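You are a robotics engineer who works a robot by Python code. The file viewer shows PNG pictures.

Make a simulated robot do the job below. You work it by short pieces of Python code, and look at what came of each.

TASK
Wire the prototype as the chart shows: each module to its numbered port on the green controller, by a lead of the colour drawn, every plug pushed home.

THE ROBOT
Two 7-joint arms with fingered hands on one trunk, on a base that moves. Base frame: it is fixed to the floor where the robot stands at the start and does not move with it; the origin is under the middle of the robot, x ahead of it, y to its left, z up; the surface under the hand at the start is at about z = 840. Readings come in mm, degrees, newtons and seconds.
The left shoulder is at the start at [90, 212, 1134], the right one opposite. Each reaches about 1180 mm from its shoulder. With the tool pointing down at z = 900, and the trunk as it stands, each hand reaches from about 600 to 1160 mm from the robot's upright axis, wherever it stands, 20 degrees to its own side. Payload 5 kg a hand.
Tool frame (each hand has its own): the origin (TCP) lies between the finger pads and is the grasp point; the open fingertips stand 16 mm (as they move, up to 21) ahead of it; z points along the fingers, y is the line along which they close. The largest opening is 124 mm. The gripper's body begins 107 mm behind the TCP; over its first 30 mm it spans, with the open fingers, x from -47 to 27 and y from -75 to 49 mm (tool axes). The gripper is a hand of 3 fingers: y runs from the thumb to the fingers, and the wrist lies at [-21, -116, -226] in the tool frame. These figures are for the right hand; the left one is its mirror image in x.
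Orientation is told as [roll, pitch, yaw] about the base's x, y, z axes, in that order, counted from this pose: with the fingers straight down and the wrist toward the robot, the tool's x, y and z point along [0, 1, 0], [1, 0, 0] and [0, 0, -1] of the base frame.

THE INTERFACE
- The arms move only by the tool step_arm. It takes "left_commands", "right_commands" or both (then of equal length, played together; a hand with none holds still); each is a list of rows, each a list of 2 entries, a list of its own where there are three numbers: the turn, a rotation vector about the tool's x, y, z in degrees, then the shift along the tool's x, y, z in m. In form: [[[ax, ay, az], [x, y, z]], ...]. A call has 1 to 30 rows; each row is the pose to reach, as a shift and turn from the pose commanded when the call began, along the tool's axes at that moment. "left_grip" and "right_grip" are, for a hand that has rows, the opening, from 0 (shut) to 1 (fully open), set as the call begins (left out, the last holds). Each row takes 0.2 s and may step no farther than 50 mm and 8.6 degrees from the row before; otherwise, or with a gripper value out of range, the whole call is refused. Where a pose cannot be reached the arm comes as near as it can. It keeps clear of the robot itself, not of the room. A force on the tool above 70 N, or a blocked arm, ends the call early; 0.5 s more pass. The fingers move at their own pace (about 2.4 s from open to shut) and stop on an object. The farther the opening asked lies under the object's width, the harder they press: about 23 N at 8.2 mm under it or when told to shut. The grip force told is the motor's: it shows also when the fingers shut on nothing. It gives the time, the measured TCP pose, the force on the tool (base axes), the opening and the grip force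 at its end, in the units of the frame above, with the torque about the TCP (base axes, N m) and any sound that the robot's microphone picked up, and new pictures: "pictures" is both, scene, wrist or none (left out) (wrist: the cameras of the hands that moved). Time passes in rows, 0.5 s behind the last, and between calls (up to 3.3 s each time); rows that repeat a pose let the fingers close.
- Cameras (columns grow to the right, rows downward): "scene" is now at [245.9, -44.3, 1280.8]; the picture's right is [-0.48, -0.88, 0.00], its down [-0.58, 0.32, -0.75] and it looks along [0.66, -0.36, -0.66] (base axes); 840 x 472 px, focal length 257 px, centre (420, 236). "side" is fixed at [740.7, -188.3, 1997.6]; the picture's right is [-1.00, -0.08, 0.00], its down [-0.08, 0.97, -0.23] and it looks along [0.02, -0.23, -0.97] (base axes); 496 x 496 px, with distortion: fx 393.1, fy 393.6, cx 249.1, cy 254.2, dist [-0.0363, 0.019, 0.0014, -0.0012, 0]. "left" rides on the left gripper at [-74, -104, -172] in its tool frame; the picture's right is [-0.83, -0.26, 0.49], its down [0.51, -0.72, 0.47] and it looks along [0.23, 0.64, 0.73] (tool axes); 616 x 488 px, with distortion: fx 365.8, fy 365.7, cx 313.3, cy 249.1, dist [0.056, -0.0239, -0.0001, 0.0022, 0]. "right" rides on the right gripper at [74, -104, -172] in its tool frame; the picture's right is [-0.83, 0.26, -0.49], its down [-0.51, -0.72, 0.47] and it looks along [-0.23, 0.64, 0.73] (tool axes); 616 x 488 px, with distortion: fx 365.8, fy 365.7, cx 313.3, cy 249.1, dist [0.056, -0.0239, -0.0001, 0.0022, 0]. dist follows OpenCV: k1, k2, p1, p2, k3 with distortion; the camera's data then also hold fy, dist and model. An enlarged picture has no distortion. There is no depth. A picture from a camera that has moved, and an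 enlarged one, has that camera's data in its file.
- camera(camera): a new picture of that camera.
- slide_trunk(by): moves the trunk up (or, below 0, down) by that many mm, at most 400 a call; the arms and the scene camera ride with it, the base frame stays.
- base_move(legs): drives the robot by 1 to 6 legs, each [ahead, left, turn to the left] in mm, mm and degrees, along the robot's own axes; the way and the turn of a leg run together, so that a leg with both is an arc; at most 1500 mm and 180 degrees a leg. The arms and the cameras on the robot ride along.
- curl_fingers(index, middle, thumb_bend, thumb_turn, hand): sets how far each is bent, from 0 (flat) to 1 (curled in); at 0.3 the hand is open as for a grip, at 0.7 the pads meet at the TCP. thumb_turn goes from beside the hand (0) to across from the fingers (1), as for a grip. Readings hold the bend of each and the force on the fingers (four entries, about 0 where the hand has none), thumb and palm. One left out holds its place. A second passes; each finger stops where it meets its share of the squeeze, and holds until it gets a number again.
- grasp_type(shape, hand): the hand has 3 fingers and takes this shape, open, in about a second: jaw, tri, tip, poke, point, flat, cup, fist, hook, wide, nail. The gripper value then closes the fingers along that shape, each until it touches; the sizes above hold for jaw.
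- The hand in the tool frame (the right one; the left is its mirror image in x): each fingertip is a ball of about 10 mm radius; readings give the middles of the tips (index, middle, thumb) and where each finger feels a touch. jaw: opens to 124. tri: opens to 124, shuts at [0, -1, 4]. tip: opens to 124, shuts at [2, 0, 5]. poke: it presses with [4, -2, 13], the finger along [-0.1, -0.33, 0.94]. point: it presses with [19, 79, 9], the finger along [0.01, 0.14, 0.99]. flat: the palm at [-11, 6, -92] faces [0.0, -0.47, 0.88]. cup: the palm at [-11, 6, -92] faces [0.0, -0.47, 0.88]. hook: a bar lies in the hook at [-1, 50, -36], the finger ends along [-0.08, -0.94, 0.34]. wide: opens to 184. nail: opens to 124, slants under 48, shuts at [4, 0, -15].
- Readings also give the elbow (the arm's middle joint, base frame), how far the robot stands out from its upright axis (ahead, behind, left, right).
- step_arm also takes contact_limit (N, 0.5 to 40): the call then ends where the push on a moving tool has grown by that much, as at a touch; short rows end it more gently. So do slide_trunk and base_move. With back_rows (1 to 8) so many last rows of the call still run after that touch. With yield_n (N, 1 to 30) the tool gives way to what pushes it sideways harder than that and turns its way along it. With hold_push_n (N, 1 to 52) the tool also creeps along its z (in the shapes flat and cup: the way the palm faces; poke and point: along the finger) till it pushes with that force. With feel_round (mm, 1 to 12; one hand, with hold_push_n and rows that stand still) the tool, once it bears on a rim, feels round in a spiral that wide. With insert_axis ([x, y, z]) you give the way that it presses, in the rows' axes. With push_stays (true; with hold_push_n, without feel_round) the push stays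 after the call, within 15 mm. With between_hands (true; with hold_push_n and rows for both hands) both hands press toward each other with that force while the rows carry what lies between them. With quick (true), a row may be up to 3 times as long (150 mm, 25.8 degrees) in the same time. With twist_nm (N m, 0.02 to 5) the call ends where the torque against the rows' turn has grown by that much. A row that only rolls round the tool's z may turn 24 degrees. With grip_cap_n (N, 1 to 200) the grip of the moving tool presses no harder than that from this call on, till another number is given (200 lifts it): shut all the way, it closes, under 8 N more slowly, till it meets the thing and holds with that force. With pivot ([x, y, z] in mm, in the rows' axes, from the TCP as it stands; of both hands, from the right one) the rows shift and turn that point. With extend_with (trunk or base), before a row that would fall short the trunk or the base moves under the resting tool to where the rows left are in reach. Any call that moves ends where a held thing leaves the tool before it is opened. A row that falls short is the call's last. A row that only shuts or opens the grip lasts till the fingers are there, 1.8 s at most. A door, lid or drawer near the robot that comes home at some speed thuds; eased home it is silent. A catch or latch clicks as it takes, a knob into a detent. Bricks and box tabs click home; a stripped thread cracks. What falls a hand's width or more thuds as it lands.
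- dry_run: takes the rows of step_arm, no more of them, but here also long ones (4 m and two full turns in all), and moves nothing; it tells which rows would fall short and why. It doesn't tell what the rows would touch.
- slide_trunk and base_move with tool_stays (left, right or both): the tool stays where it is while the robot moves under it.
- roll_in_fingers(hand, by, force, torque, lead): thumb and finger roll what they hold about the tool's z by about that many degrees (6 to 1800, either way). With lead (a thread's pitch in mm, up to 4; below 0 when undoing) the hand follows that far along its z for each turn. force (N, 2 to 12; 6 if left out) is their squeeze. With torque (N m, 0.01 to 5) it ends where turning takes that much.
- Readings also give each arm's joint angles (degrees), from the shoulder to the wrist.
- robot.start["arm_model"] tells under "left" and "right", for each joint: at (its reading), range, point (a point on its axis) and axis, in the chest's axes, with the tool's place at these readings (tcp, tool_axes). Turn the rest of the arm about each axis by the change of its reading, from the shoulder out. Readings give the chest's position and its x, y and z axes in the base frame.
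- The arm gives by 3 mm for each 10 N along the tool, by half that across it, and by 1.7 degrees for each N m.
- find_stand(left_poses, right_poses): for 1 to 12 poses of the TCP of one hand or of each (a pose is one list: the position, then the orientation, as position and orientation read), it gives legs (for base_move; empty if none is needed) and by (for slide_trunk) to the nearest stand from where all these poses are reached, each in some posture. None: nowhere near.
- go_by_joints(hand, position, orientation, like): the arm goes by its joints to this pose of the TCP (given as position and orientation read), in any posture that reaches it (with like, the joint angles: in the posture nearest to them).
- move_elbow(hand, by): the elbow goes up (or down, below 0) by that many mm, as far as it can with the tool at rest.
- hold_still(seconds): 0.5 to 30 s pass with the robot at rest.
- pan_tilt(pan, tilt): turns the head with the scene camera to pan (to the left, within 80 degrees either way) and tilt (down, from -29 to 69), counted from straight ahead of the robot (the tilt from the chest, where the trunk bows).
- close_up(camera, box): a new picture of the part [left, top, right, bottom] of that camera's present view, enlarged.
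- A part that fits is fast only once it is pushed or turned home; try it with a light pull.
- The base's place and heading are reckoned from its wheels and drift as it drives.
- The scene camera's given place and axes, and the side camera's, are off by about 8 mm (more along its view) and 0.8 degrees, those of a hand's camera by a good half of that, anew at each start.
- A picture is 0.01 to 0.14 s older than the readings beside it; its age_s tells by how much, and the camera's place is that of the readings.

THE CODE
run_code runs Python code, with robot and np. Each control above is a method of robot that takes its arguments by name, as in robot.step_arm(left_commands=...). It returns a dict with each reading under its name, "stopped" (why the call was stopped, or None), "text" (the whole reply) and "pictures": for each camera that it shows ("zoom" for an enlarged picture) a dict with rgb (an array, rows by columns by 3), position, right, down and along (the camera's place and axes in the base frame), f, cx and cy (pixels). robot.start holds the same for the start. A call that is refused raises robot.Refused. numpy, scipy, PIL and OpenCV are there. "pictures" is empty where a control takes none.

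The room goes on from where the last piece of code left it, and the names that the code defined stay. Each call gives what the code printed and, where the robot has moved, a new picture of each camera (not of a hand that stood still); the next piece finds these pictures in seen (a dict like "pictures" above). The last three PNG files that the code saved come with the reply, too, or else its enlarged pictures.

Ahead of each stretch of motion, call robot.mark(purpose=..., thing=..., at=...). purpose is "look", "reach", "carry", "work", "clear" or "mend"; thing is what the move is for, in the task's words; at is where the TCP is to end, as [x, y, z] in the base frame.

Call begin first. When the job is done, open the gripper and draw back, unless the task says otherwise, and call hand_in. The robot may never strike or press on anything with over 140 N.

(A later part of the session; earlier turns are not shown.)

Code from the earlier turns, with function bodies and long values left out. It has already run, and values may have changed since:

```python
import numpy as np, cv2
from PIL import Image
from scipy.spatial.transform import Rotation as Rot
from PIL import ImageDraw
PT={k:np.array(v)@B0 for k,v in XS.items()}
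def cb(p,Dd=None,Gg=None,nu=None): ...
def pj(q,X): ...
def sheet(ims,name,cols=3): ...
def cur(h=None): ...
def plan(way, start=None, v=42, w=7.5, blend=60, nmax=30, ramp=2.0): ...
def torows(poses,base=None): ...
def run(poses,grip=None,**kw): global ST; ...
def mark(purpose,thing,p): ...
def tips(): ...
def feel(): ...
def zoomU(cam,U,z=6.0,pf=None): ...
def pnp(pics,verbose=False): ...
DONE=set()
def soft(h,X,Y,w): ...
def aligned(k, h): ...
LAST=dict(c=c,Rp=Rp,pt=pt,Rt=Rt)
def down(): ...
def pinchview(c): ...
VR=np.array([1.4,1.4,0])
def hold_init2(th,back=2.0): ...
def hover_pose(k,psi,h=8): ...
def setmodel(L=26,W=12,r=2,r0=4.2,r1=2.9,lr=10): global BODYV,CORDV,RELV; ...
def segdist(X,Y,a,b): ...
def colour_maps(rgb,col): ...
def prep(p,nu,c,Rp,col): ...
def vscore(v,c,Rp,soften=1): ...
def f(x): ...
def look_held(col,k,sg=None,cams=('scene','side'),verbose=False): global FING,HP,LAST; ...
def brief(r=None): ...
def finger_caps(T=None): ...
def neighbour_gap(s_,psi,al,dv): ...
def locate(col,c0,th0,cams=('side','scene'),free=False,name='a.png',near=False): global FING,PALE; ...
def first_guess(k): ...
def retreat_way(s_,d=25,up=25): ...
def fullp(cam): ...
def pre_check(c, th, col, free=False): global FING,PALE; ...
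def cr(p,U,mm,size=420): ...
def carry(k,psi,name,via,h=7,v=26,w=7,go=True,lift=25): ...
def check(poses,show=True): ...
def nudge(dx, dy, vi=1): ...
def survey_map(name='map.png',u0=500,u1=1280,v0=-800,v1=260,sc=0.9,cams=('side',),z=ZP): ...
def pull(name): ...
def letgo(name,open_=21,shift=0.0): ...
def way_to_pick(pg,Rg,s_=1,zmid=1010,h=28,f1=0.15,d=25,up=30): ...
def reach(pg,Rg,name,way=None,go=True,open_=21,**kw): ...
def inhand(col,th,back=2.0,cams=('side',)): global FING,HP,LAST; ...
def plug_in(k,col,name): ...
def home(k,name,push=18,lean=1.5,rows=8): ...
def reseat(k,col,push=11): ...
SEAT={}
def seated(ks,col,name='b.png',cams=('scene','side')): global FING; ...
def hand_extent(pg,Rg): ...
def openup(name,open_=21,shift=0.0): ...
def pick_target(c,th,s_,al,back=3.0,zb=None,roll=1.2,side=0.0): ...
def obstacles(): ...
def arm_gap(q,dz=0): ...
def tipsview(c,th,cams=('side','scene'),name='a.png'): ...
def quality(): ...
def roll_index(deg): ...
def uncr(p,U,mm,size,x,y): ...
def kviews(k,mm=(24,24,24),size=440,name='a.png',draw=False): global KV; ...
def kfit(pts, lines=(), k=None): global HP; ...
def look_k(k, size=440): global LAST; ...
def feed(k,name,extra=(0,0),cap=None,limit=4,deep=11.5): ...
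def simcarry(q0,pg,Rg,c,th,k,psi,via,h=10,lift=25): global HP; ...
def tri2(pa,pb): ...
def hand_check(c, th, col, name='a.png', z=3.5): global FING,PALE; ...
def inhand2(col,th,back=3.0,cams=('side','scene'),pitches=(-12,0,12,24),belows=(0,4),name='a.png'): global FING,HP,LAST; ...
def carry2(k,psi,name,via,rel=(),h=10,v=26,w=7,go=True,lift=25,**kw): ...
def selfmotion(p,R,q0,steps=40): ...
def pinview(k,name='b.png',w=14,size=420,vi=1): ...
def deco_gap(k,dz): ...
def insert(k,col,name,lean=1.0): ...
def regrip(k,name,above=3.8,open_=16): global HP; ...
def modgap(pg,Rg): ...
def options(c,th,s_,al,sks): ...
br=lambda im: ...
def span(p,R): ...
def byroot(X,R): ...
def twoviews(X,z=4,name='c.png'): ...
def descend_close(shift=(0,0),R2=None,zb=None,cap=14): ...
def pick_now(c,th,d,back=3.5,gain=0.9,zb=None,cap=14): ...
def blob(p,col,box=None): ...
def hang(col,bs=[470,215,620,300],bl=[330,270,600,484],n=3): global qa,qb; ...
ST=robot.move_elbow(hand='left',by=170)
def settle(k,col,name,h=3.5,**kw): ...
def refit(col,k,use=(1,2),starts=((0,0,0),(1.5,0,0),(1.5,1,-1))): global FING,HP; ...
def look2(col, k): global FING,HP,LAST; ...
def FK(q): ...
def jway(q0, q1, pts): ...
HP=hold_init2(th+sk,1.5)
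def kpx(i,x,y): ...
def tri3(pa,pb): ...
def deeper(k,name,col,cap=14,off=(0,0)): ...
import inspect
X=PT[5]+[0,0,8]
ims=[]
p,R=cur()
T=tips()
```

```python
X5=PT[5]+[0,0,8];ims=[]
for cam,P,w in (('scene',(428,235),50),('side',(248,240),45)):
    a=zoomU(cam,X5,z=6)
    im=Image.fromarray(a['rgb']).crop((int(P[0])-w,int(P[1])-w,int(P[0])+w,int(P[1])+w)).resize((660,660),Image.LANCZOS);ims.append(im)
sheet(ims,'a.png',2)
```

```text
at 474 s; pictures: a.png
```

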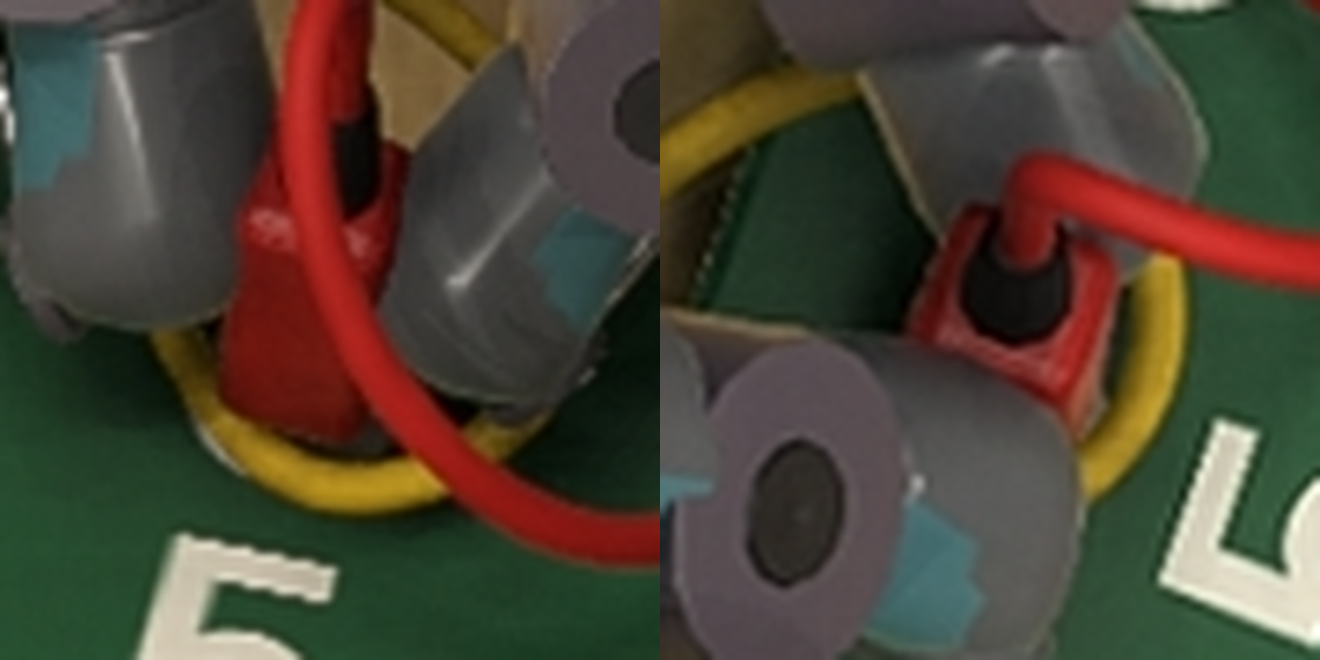

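```python
def rect(cam,C,zpl,half=32,sc=10,z=6,reg=True):
    a=zoomU(cam,np.array([C[0],C[1],zpl]),z=z);q=cb(a,nu=pnp([a]) if reg else None)
    n=int(2*half*sc);U,V=np.meshgrid(C[0]+half-np.arange(n)/sc,C[1]+half-np.arange(n)/sc,indexing='ij');XX=np.stack([U,V,np.full_like(U,zpl)],-1).reshape(-1,3)
    M=pj(q,XX)[0].reshape(n,n,2).astype(np.float32);im=cv2.remap(q['rgb'],M[...,0],M[...,1],cv2.INTER_CUBIC)
    im=Image.fromarray(np.clip((im/255.)**0.8*280,0,255).astype(np.uint8));d=ImageDraw.Draw(im);c=half*sc
    for i in range(-int(half//10),int(half//10)+1):
        for j in range(-int(half//10),int(half//10)+1):
            x,y=c+i*10*sc,c+j*10*sc;d.line([(x-4,y),(x+4,y)],fill=(255,0,255));d.line([(x,y-4),(x,y+4)],fill=(255,0,255))
    return im
ims=[rect(cam,PT[5],PT[5][2]+1.2) for cam in('scene','side')]
for im in ims:
    d=ImageDraw.Draw(im);d.rectangle([260,260,380,380],outline=(0,255,255))
sheet(ims,'a.png',2)
```

```text
at 474 s; pictures: a.png
```

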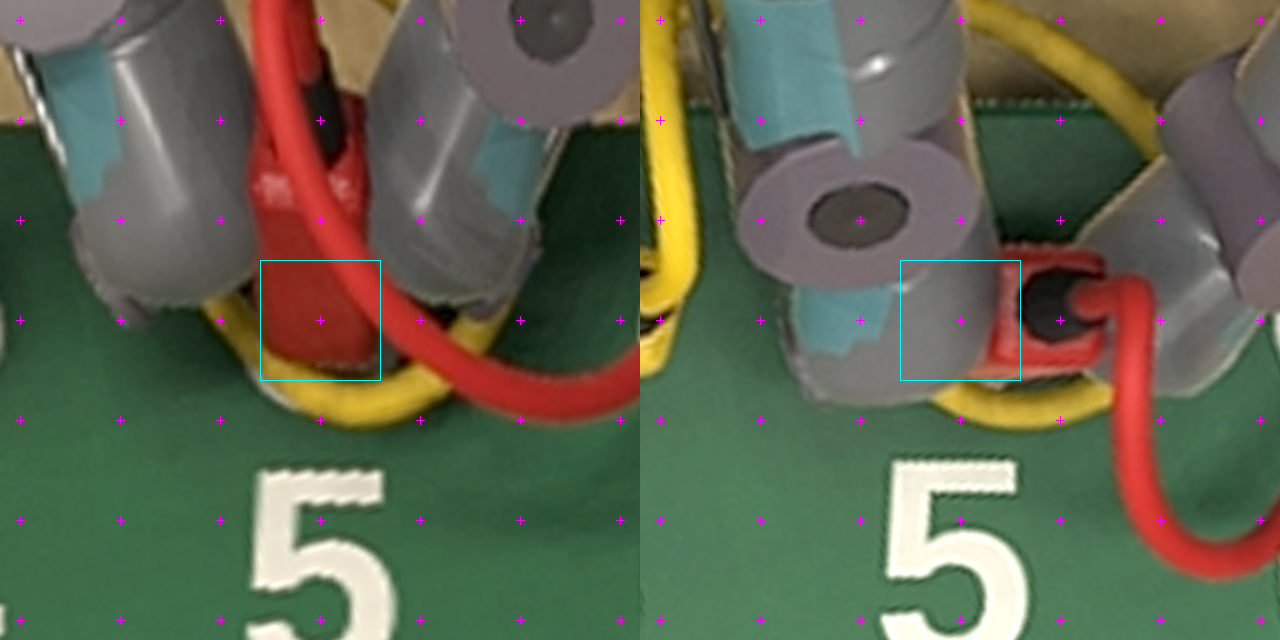

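```python
p,R=cur();F=ST['left_wrist_force'];print(F);dz=0.33*F[2]
tgt=p+[-16,-3.5,18.5]
mark('mend','free the yellow cord from under the red plug at port 5',tgt)
ps=[(p+[0,0,z],R) for z in (dz*0.6,dz+2,dz+6,dz+11,dz+15.5,dz+18.5)]+[(p+[-16*f,-3.5*f,dz+18.5],R) for f in(0.25,0.65,0.92,1)]
run(ps);feel()
tip=look_held('red',5)
ims=[rect(cam,PT[5],PT[5][2]+1.2,half=40,sc=8) for cam in('scene','side')];sheet(ims,'b.png',2)
```

```text
[3.1, 0.5, 15.5]
t 475.9 stop:  | tcp [ 821.3 -315.8  918.2] F [ 0.5  0.2 -0.9] w 4.2 gf 23.1 | q [88, 66, -109, 94, 141, -59, -45] elbow [ 735.   99. 1302.]
tips [[-4.0, 10.1, 4.5], [11.8, -4.0, -71.1], [1.1, -13.7, 2.9]] z [np.float64(916.8), np.float64(916.3)] forces [21.6, 0.0, 0.0, 0.0, 21.5, 0.0] touch [[-2.4, 5.1, 4.6], None, [-0.3, -6.0, 4.1]]
Traceback (most recent call last):
  File "code50", line 26, in look_held
    c,Rp,x,V=fit_held(views,col,c0,Rt@HP[1],**({'sg':sg} if sg else {}))
             ~~~~~~~~^^^^^^^^^^^^^^^^^^^^^^^^^^^^^^^^^^^^^^^^^^^^^^^^^^^
  File "code39", line 32, in fit_held
    V=[prep(p,nu,c0,Rp0,col) for p,nu in views];sg=np.array(sg)
       ~~~~^^^^^^^^^^^^^^^^^
  File "code49", line 22, in prep
    Y,X=np.mgrid[t:b:st,l:r_:st];a,bs,bk=colour_maps(rgb,col);r,g,bl=a[...,0],a[...,1],a[...,2];mx=a.max(2);mn=a.min(2)
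                                         ~~~~~~~~~~~^^^^^^^^^
  File "code49", line 14, in colour_maps
    bs=np.clip(s*0.5+0.5,0,1);mx=rgb.max(2).astype(np.float32);mn=rgb.min(2).astype(np.float32)
               ^
UnboundLocalError: cannot access local variable 's' where it is not associated with a value
at 476 s; pictures: scene, left, side, 1013_zoom.png, 1014_zoom.png, 1015_zoom.png
```

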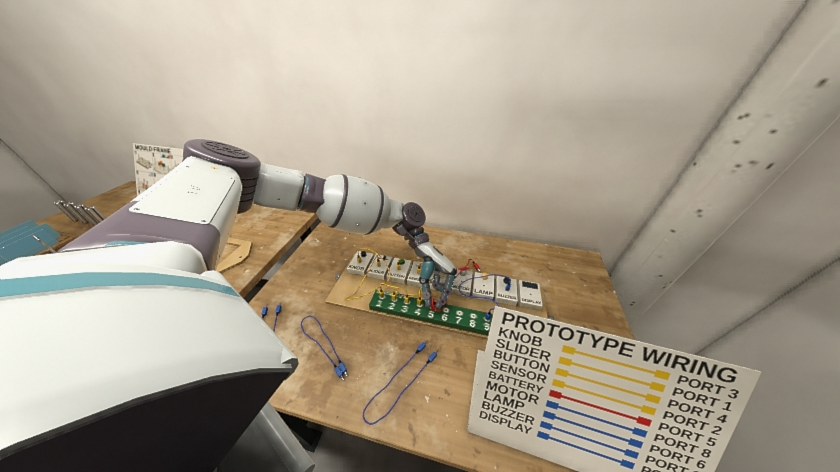

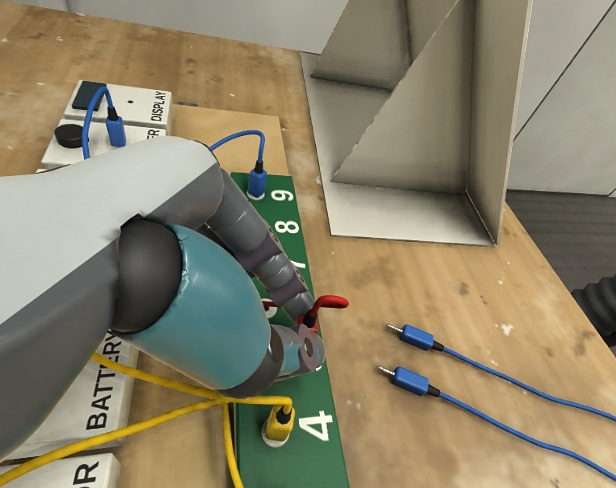

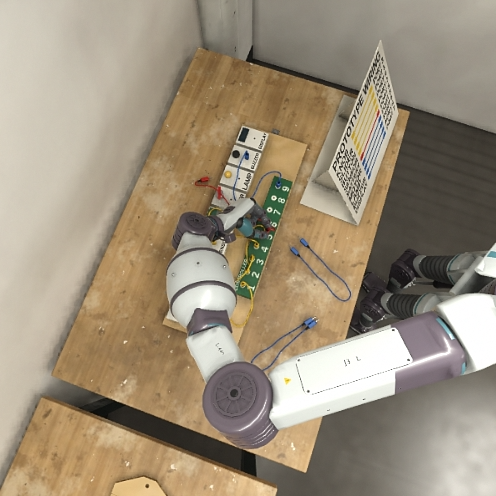

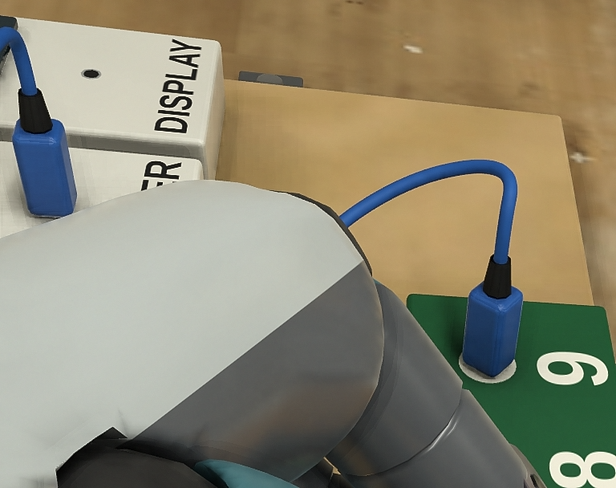

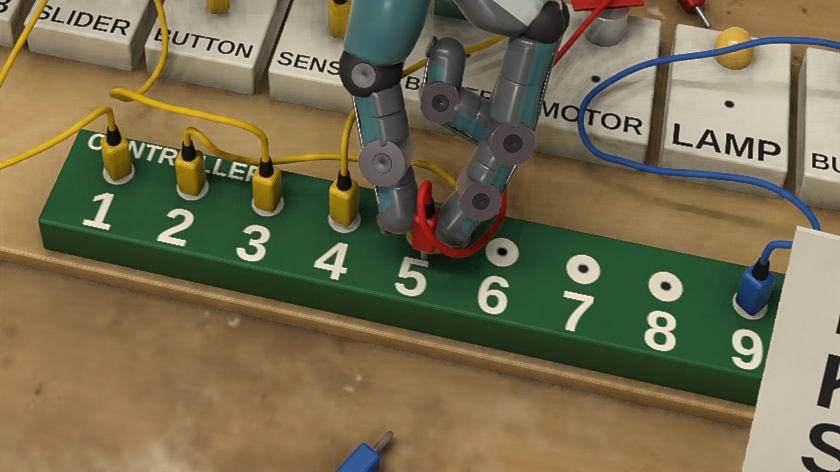

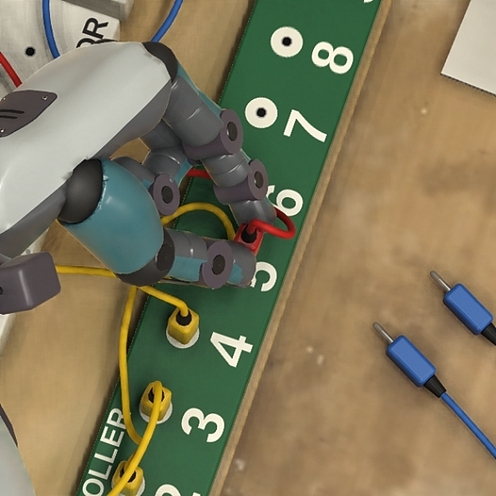

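```python
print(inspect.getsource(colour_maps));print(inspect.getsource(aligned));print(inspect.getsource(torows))
tip=look_held('r',5)
ims=[rect(cam,PT[5],PT[5][2]+1.2,half=40,sc=8) for cam in('scene','side')];sheet(ims,'b.png',2)
pinview(5)
```

```text
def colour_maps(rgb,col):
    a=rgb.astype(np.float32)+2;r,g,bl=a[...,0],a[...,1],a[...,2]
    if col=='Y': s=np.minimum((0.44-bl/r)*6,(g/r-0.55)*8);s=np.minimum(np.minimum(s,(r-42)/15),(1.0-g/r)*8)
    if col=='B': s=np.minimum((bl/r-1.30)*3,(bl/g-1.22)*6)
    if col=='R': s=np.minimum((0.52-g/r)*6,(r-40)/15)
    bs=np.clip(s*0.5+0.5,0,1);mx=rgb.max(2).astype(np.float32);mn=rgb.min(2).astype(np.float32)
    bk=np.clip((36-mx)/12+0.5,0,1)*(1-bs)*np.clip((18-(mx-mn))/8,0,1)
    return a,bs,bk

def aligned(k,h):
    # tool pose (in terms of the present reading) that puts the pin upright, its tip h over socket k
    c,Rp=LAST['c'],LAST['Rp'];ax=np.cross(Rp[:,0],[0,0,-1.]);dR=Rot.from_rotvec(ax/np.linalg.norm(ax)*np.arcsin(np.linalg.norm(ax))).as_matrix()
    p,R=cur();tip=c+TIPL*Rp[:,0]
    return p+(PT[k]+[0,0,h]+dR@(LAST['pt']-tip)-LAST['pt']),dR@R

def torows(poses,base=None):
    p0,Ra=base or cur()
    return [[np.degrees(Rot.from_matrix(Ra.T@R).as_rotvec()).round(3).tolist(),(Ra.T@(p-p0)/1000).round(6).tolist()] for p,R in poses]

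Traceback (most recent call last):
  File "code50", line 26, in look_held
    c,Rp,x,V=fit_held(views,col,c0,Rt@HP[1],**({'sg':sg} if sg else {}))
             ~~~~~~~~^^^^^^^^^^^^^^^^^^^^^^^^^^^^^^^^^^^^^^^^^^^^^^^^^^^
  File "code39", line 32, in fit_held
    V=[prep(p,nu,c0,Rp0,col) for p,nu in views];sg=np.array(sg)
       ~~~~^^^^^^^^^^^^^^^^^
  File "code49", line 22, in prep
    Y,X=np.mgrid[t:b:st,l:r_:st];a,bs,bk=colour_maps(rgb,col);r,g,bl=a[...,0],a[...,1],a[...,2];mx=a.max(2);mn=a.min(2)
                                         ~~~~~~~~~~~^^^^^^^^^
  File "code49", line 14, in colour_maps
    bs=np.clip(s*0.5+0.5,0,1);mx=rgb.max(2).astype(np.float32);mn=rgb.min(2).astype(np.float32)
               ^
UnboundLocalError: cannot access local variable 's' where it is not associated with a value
at 476 s; pictures: 1018_zoom.png, 1019_zoom.png, 1020_zoom.png
```

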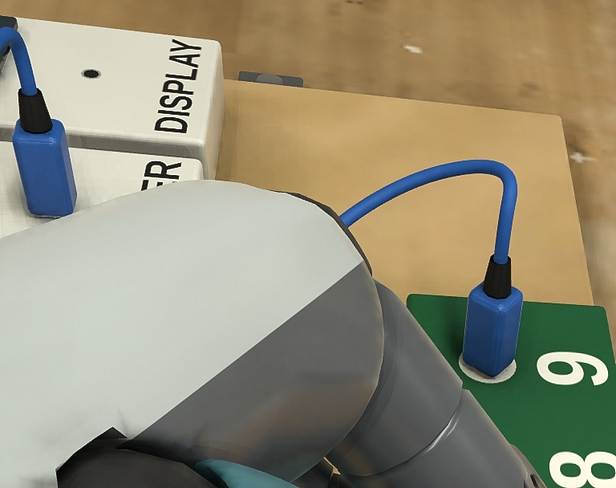

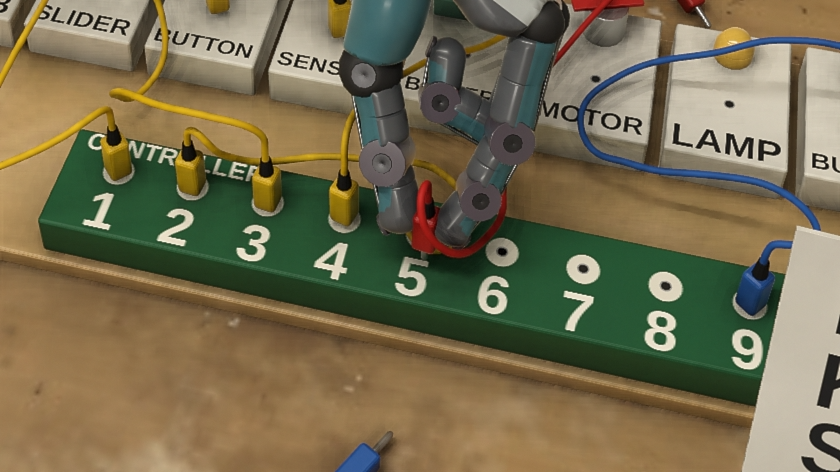

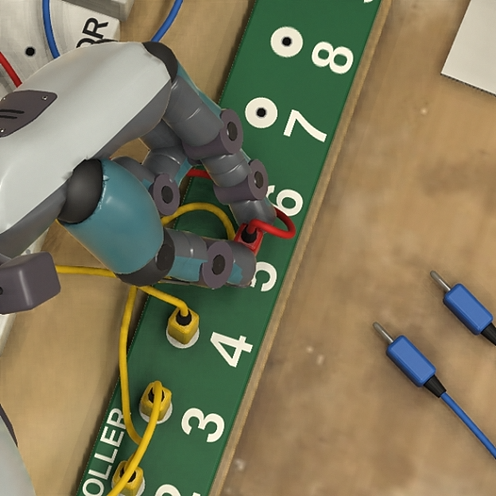

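```python
tip=look_held('R',5)
ims=[rect(cam,PT[5],PT[5][2]+1.2,half=40,sc=8) for cam in('scene','side')];sheet(ims,'b.png',2)
pinview(5,name='c.png') if 'name' in inspect.signature(pinview).parameters else pinview(5)
```

```text
fit change [ 2.   1.1 -0.9 -2.2  1.5  3.1] | tip-socket [-16.31  -4.16   5.19] | tilt u,v deg [ 1.6 -0.4] | rel pinch [8.2 2.8 1.4] | vis-read [2.9 1.7 0.5]
px per mm 15.4
at 476 s; pictures: a.png, b.png, c.png
```

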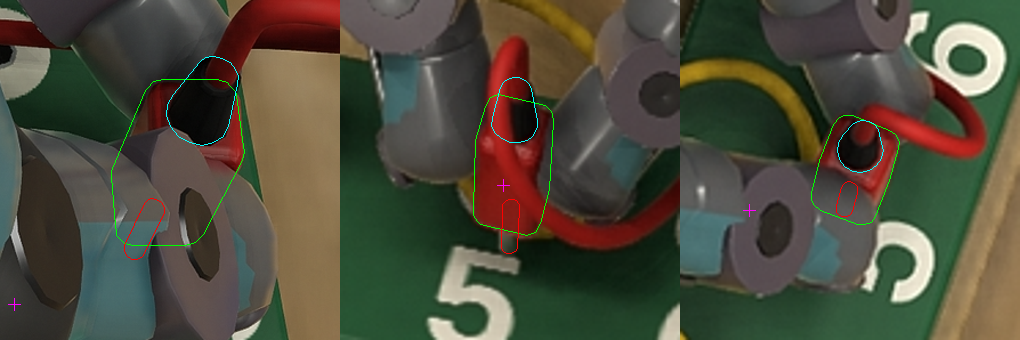

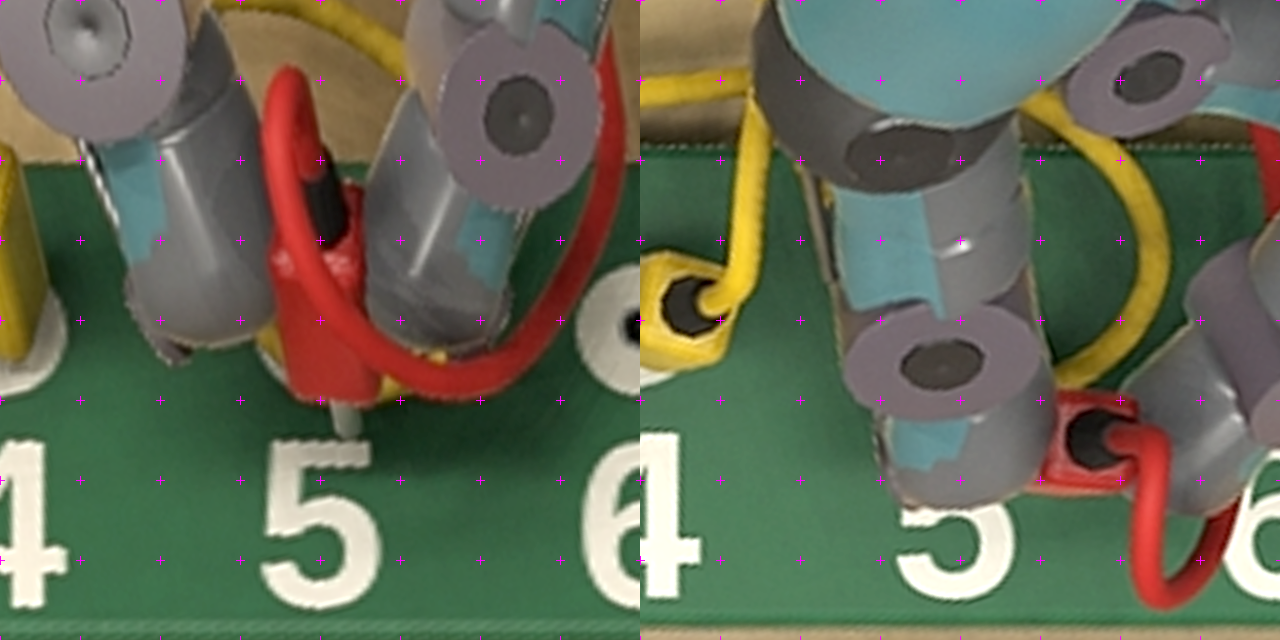

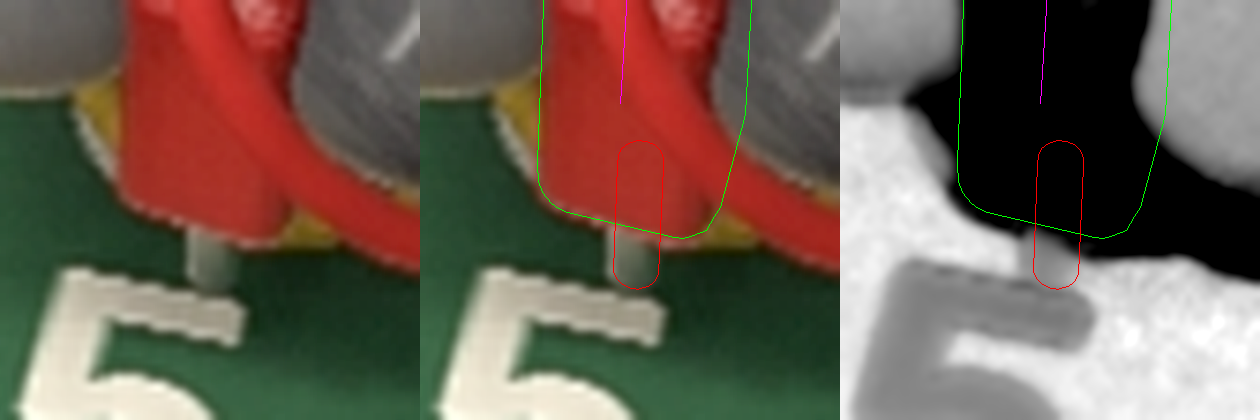

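```python
p,R=cur()
mark('mend','sweep the yellow cord off port 5',p+[43,0,2])
ps=[(p+[0,0,-2.2],R),(p+[0.5,0,-4.5],R),(p+[2,0,-4.7],R)]+[(p+[x,0,-4.7],R) for x in(6,11,16,21,26,31,36,40,43)]+[(p+[44,0,-4.7],R)]
run(ps,contact_limit=3.5);feel()
ims=[rect(cam,PT[5]+[15,0,0],PT[5][2]+1.2,half=50,sc=6.4) for cam in('scene','side')];sheet(ims,'b.png',2)
```

```text
t 477.9 stop: stopped in row 7 (left hand): the force on the tool changed by as much as w | tcp [ 835.8 -316.9  913.7] F [-0.2 -0.1 -0.2] w 4.2 gf 23.2 | q [89, 64, -110, 92, 142, -60, -46] elbow [ 740.   89. 1299.]
tips [[-4.0, 10.1, 4.5], [11.8, -4.0, -71.1], [1.1, -13.7, 2.9]] z [np.float64(912.3), np.float64(911.8)] forces [21.5, 0.1, 0.0, 0.0, 21.7, 0.1] touch [[-2.1, 5.1, 5.1], None, [0.0, -6.8, 4.0]]
at 478 s; pictures: scene, left, side, b.png
```

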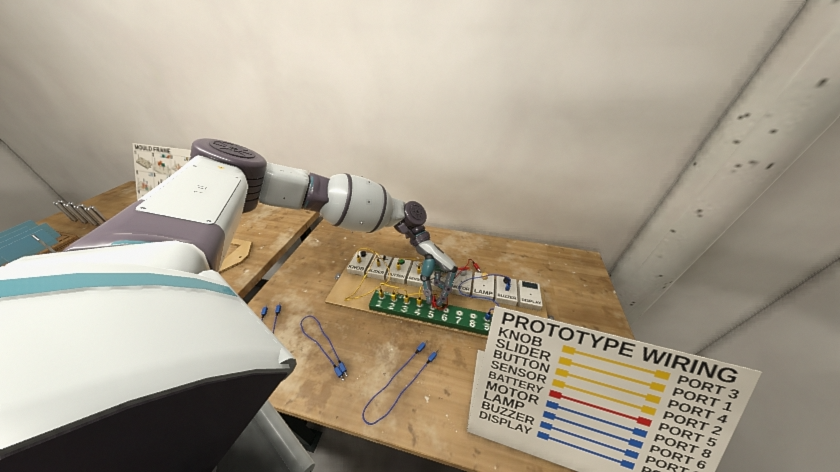

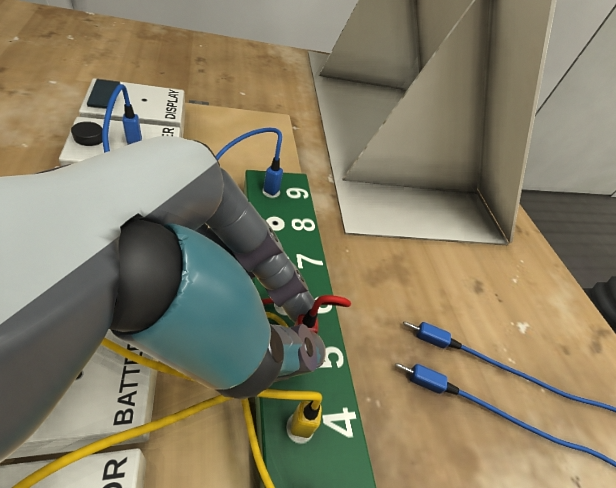

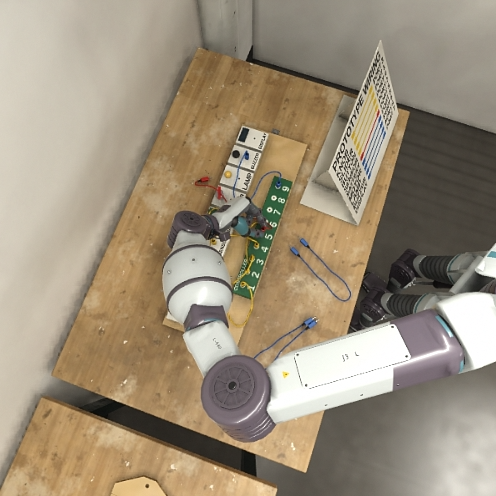

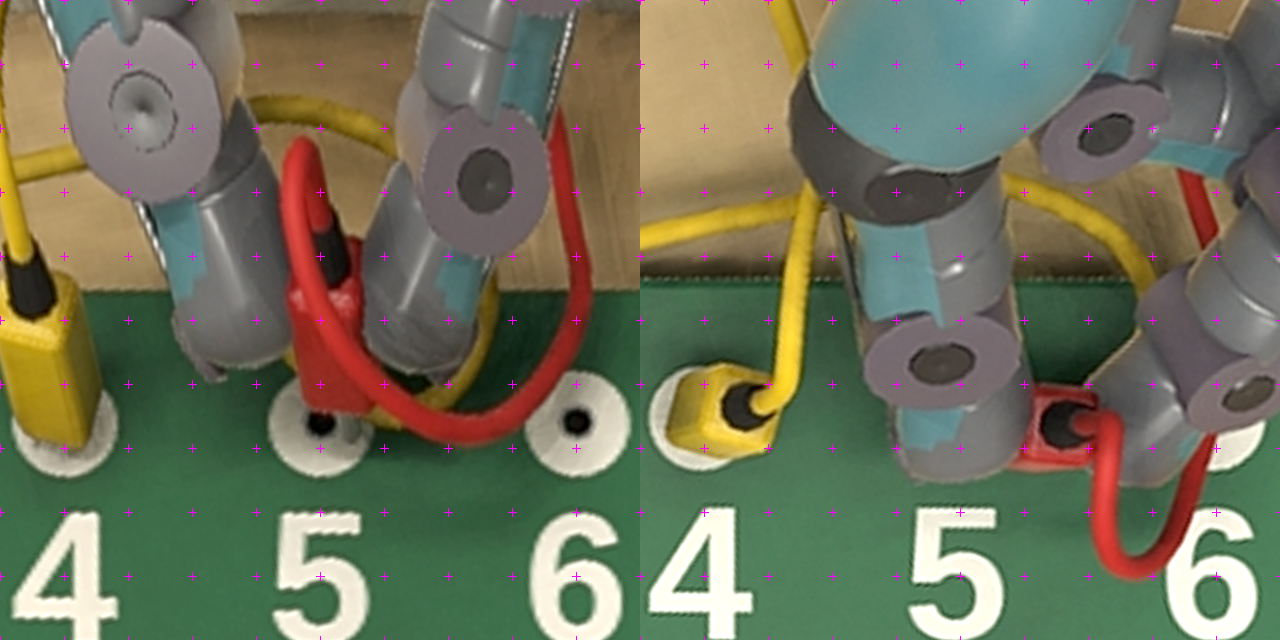

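```python
p,R=cur()
mark('mend','sweep the yellow cord off port 5',p+[28,-5,0])
ps=[(p+[x,-x*5/28,0.3],R) for x in(2,6,11,16,21,25,28)]
run(ps,contact_limit=9);feel()
ims=[rect(cam,PT[5]+[15,0,0],PT[5][2]+1.2,half=50,sc=6.4) for cam in('scene','side')];sheet(ims,'b.png',2)
```

```text
t 479.9 stop:  | tcp [ 863.8 -321.4  914.1] F [ 0.3 -0.3  0. ] w 4.2 gf 22.7 | q [88, 62, -108, 87, 143, -63, -47] elbow [ 752.   72. 1295.]
tips [[-4.0, 10.1, 4.5], [11.8, -4.0, -71.1], [1.1, -13.7, 2.9]] z [np.float64(912.7), np.float64(912.2)] forces [21.5, 0.0, 0.1, 0.0, 21.6, 0.0] touch [[-2.0, 5.1, 5.1], None, [-0.6, -6.3, 3.3]]
at 480 s; pictures: scene, left, side, b.png
```

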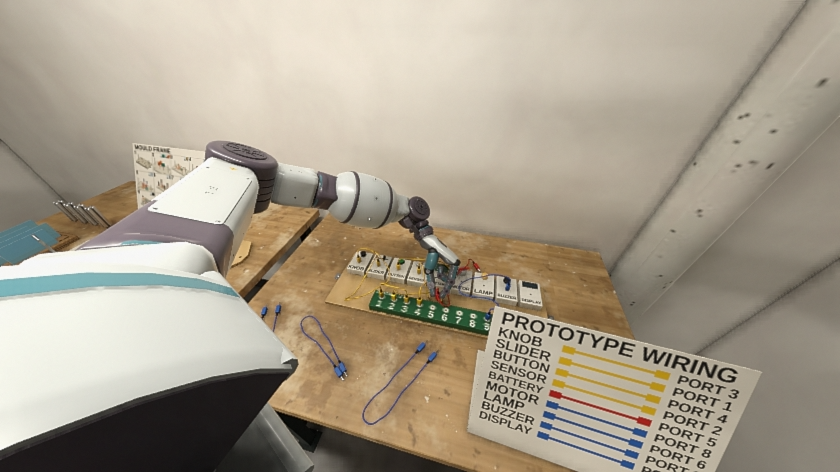

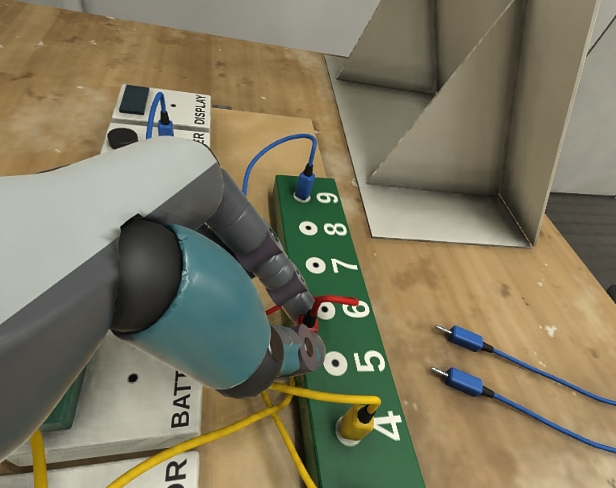

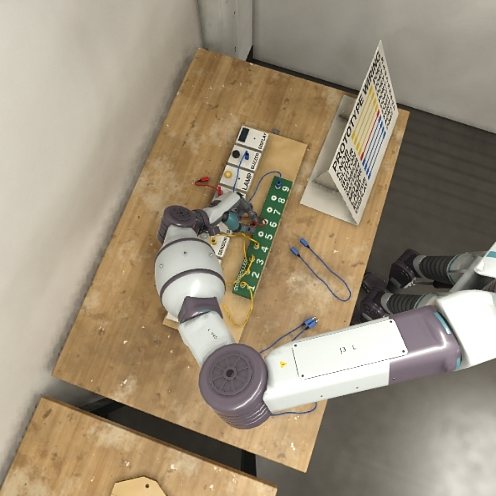

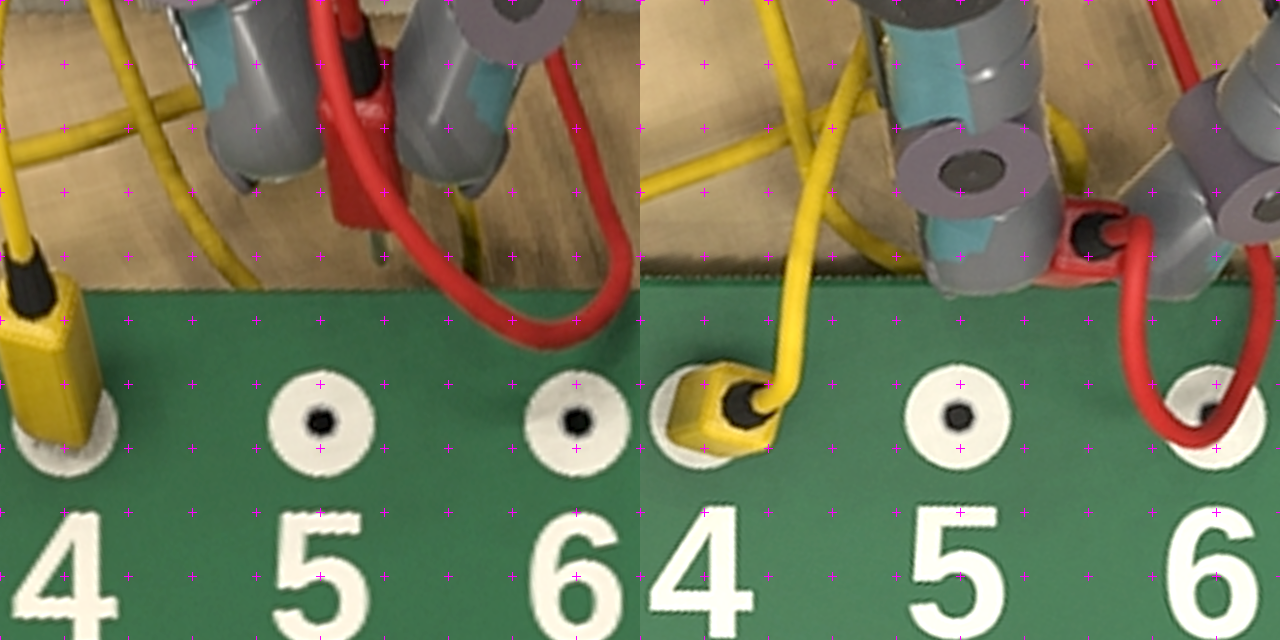

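```python
tip=look_held('R',5)
p,R=cur();pa,Ra=aligned(5,4.0);print(pa,np.degrees(Rot.from_matrix(R.T@Ra).magnitude()))
mark('carry','red plug to port 5',pa)
run(plan([(p+[-3,1,4],R),(pa,Ra)],v=7,w=3.5,blend=10));tip=look_held('R',5);pinview(5,name='c.png')
```

```text
fit change [-0.  -0.3  0.3  0.1 -0.4 -1. ] | tip-socket [25.59 -9.   -0.18] | tilt u,v deg [1.2 0.5] | rel pinch [8.1 2.6 1.7] | vis-read [ 2.8  1.7 -0.8]
[ 838.9  -312.05  918.17] 1.2720950790666268
t 481.5 stop:  | tcp [ 839.3 -311.7  918.3] F [-0.6 -0.8  0.4] w 4.1 gf 22.8 | q [88, 64, -109, 90, 143, -62, -47] elbow [ 741.   92. 1298.]
fit change [-0.5 -0.3 -0.2  1.8 -0.1  0.6] | tip-socket [-0.15 -0.69  4.61] | tilt u,v deg [ 0.3 -0.5] | rel pinch [7.7 2.3 1.4] | vis-read [ 1.9  0.7 -0.8]
px per mm 15.2
at 482 s; pictures: scene, left, side, a.png, c.png
```

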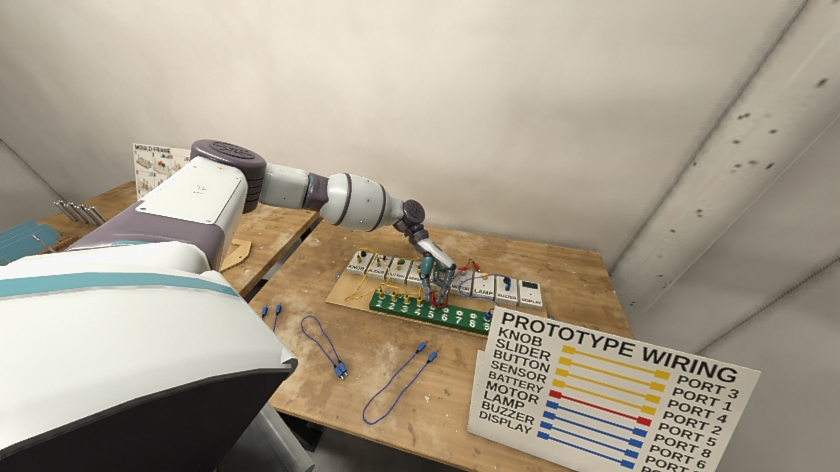

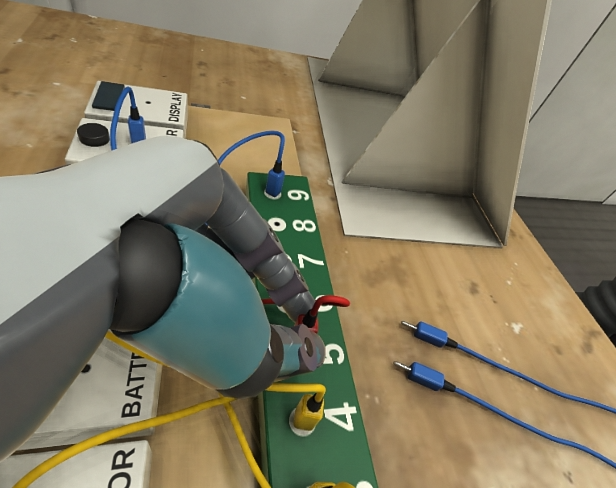

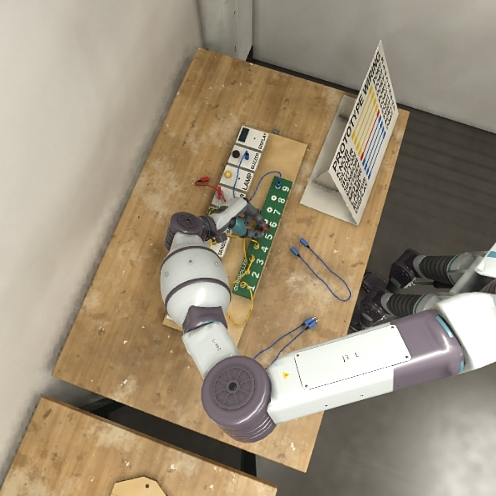

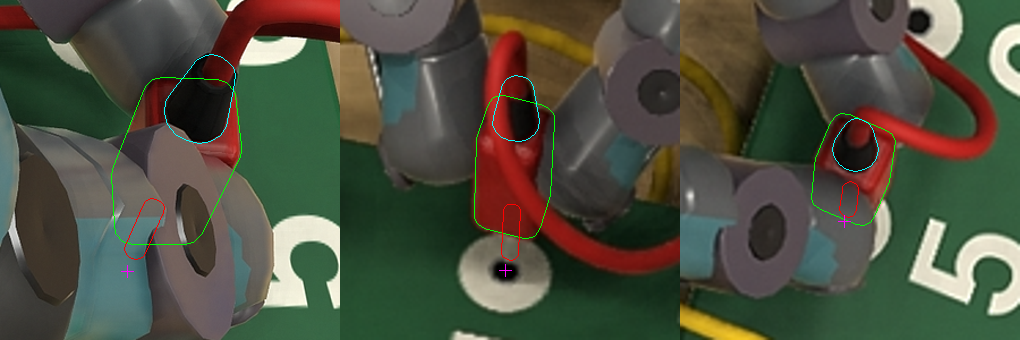

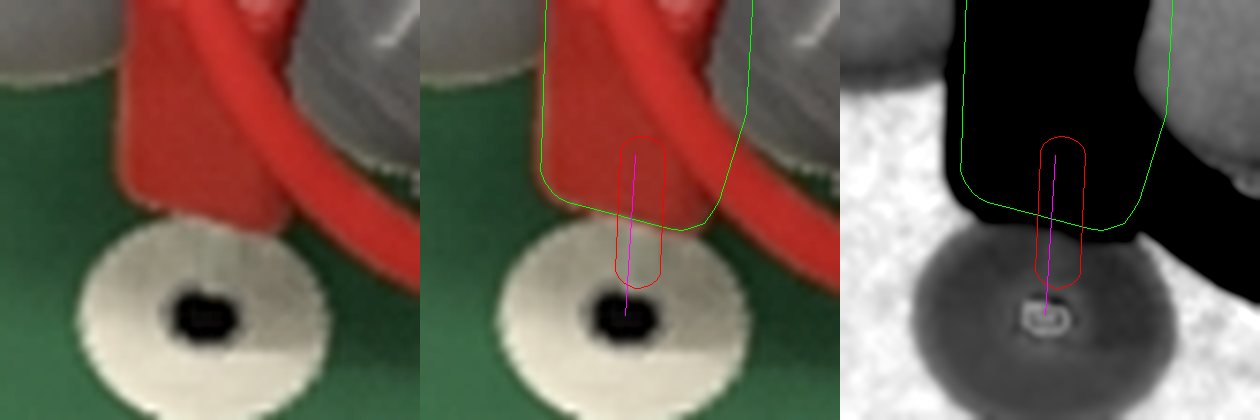

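```python
nudge(-0.5,0.2);ok=insert(5,'R','push the red plug home in port 5');print(ok,DONE)
```

```text
tip moved by [-0.23  0.47  0.  ] tilt [ 0. -0.]
t 484.4 stop: stopped in row 12 (left hand): the force on the tool changed by as much as  | tcp [ 838.  -310.6  906.3] F [-0.9 -0.1 -2.1] w 4.1 gf 23.0 | q [87, 64, -108, 90, 143, -62, -48] elbow [ 745.   88. 1294.]
depth about 7.4
fit change [-0.4 -0.3 -0.1  3.  -0.8  0. ] | tip-socket [-0.03 -0.03 -5.52] | tilt u,v deg [-0.6 -0.6] | rel pinch [7.3 2.1 1.1] | vis-read [ 3.6 -0.   0.7]
t 486.2 stop:  | tcp [ 839.3 -312.3  897.7] F [-0.4  0.1 19. ] w 4.3 gf 22.7 | q [86, 63, -108, 88, 144, -62, -49] elbow [ 743.   85. 1288.]
    heard: snap
pressed 8.6 snap True
tips [[-3.3, 10.8, 5.1], [11.8, -4.0, -71.1], [-0.2, -13.5, 4.2]] z [np.float64(895.6), np.float64(895.6)] forces [24.4, 0.0, 0.0, 0.0, 25.3, 0.0] touch [[-2.7, 4.7, 5.2], None, [-1.9, -6.4, 4.8]]
fit change [-2.1 -0.3  0.6 -1.4  0.5 -1.1] | tip-socket [ -0.06   0.09 -13.46] | tilt u,v deg [0.  0.3] | rel pinch [4.6 1.3 1. ] | vis-read [ 2.6  1.  -0.7]
DONE 5
True {1, 2, 3, 'button', 4, 'sensor', 'buzzer', 5, 'knob', 9, 'slider'}
at 486 s; pictures: scene, left, side, a.png
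```

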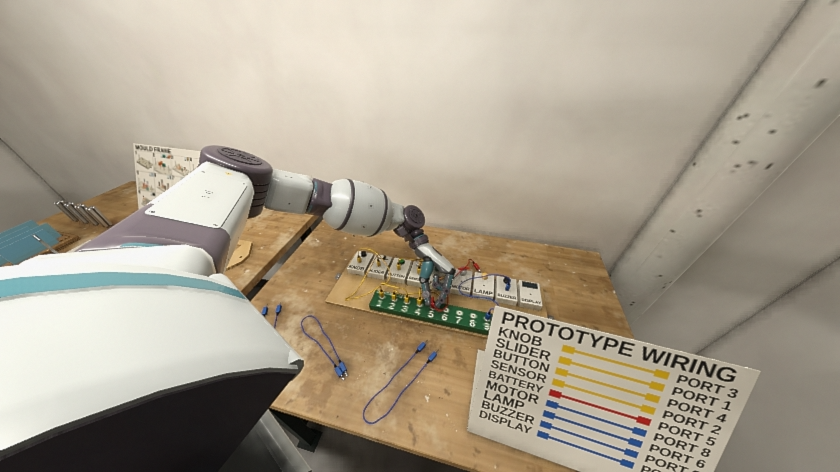

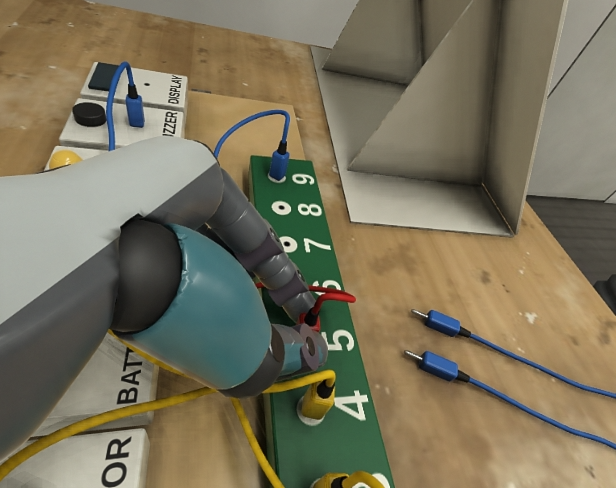

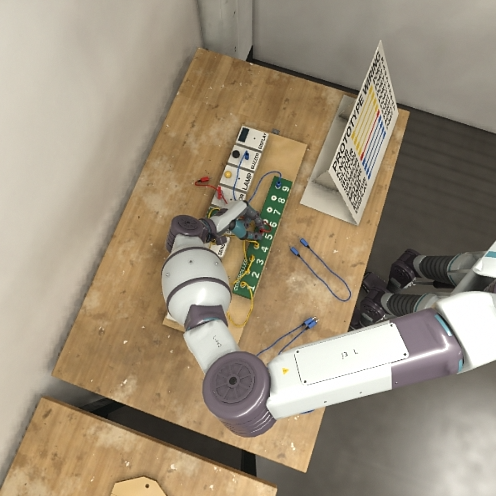

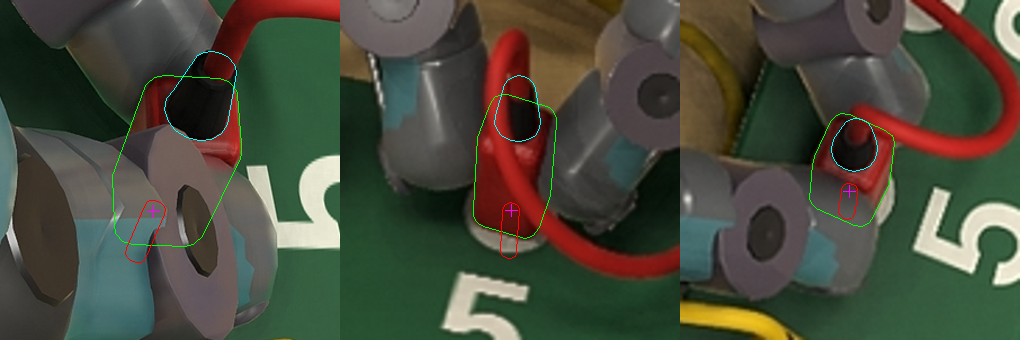

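```python
seated([3,4,'button','sensor'],'Y')
print(SEAT[4],PT[4])
p,R=cur();print(Rot.from_matrix(R).as_euler('xyz',degrees=True), HP)
```

```text
3 gap under the body 0.43 tilt [ 0.1 -0.5] yaw 81 score 326
4 gap under the body 2.92 tilt [-0.1 -0.4] yaw 79 score 326
button gap under the body 1.31 tilt [ 0.9 -0.1] yaw 32 score 52
sensor gap under the body 0.33 tilt [ 0.1 -0.6] yaw 14 score 118
(array([ 836.18, -270.83,  892.78]), np.float64(79.17987328495148)) [ 836.2  -271.21  876.86]
[-175.2   43.1    8.2] (array([0.45, 0.03, 8.84]), array([[ 0.68, -0.17, -0.71],
       [ 0.06,  0.98, -0.18],
       [ 0.73,  0.08,  0.68]]))
at 486 s; pictures: b.png
```

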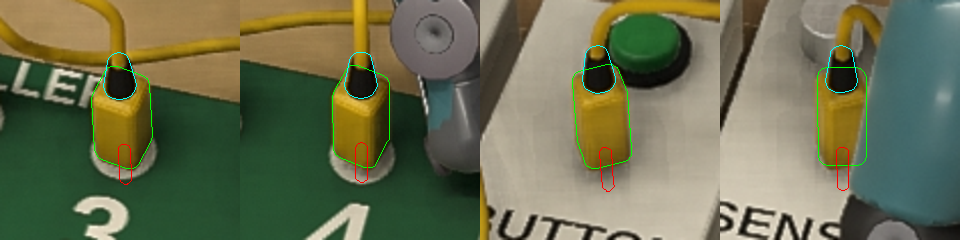

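```python
p,R=cur();p4=p+[-0.1,40.4,5.6]
def gapto(pp,R,k,spread,rot=None):
    ax=np.array([PT[k]+[0,0,z] for z in np.arange(0,48,2.)]);zz=ax[:,2]-PT[k][2];rr=np.where(zz<=26,6.8,np.where(zz<38,3.5,1.7));best=99
    for a,b,r in finger_caps():
        s=np.sign((a[1]+b[1])/2+1.5)*spread*np.array([0,1,0])
        P=pp+VR+(a+s+np.linspace(0,1,8)[:,None]*(b-a))@R.T;d=np.linalg.norm(P[:,None]-ax[None],axis=2)-r-rr[None];best=min(best,d.min())
    return round(best,1)
for sp in(0,3,5):print(sp,gapto(p4,R,3,sp),gapto(p4,R,5,sp),'now to 4:',gapto(p,R,4,sp))
print(ST['left_gripper_width'])
```

```text
0 2.4 10.0 now to 4: 1.2
3 0.1 7.6 now to 4: -1.1
5 -1.3 5.8 now to 4: -2.4
4.3
at 486 s; pictures: none, as the robot has not moved
```

```python
p,R=cur();T=tips();m=(T[0]+T[2])/2;g=p+R@m
Rz=Rot.from_euler('z',-7,degrees=True).as_matrix();R4=Rz@R
cvis=LAST['c'];e=g-(cvis-VR);print('pinch minus plug centre',e.round(1))
c4=SEAT[4][0]+(cvis-PT[5])*[0,0,0];g4=g+(SEAT[4][0]-cvis)*[1,1,0]+[0,0,2.6+3.0]-np.r_[e[:2],0]+Rz@np.r_[e[:2],0]
p4=g4-R4@m;print(p4.round(1),[(gapto(p4,R4,3,sp),gapto(p4,R4,5,sp)) for sp in(0,4.5)])
openup('let go of the red plug',13.5)
p,R=cur();print(tips().tolist())
ps=plan([(p+[7,0,40],R),(p4+[7,0,36],R4),(p4+[1,0,14],R4)],v=16,w=5,blend=20)
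mark('reach','yellow plug in port 4',p4);run(ps,contact_limit=None) if False else run(ps)
twoviews(PT[4]+[0,0,25],z=6)
```

```text
pinch minus plug centre [-0.1  1.6  5.4]
[ 839.3 -272.3  903.3] [(np.float64(5.5), np.float64(8.2)), (np.float64(1.7), np.float64(4.1))]
t 487.4 stop:  | tcp [ 838.3 -311.4  897.8] F [-0.5  0.1 -0.5] w 15.2 gf 0.0 | q [86, 64, -108, 89, 143, -61, -48] elbow [ 742.   86. 1289.]
[[-2.0, 16.9, 4.6], [13.0, -4.6, -57.1], [0.1, -18.2, 3.1]]
t 489.5 stop:  | tcp [ 839.9 -272.6  923. ] F [ 1.4 -3.4 11. ] w 13.3 gf 0.0 | q [87, 65, -107, 88, 142, -70, -52] elbow [ 737.   95. 1299.]
at 490 s; pictures: scene, left, side, c.png
```

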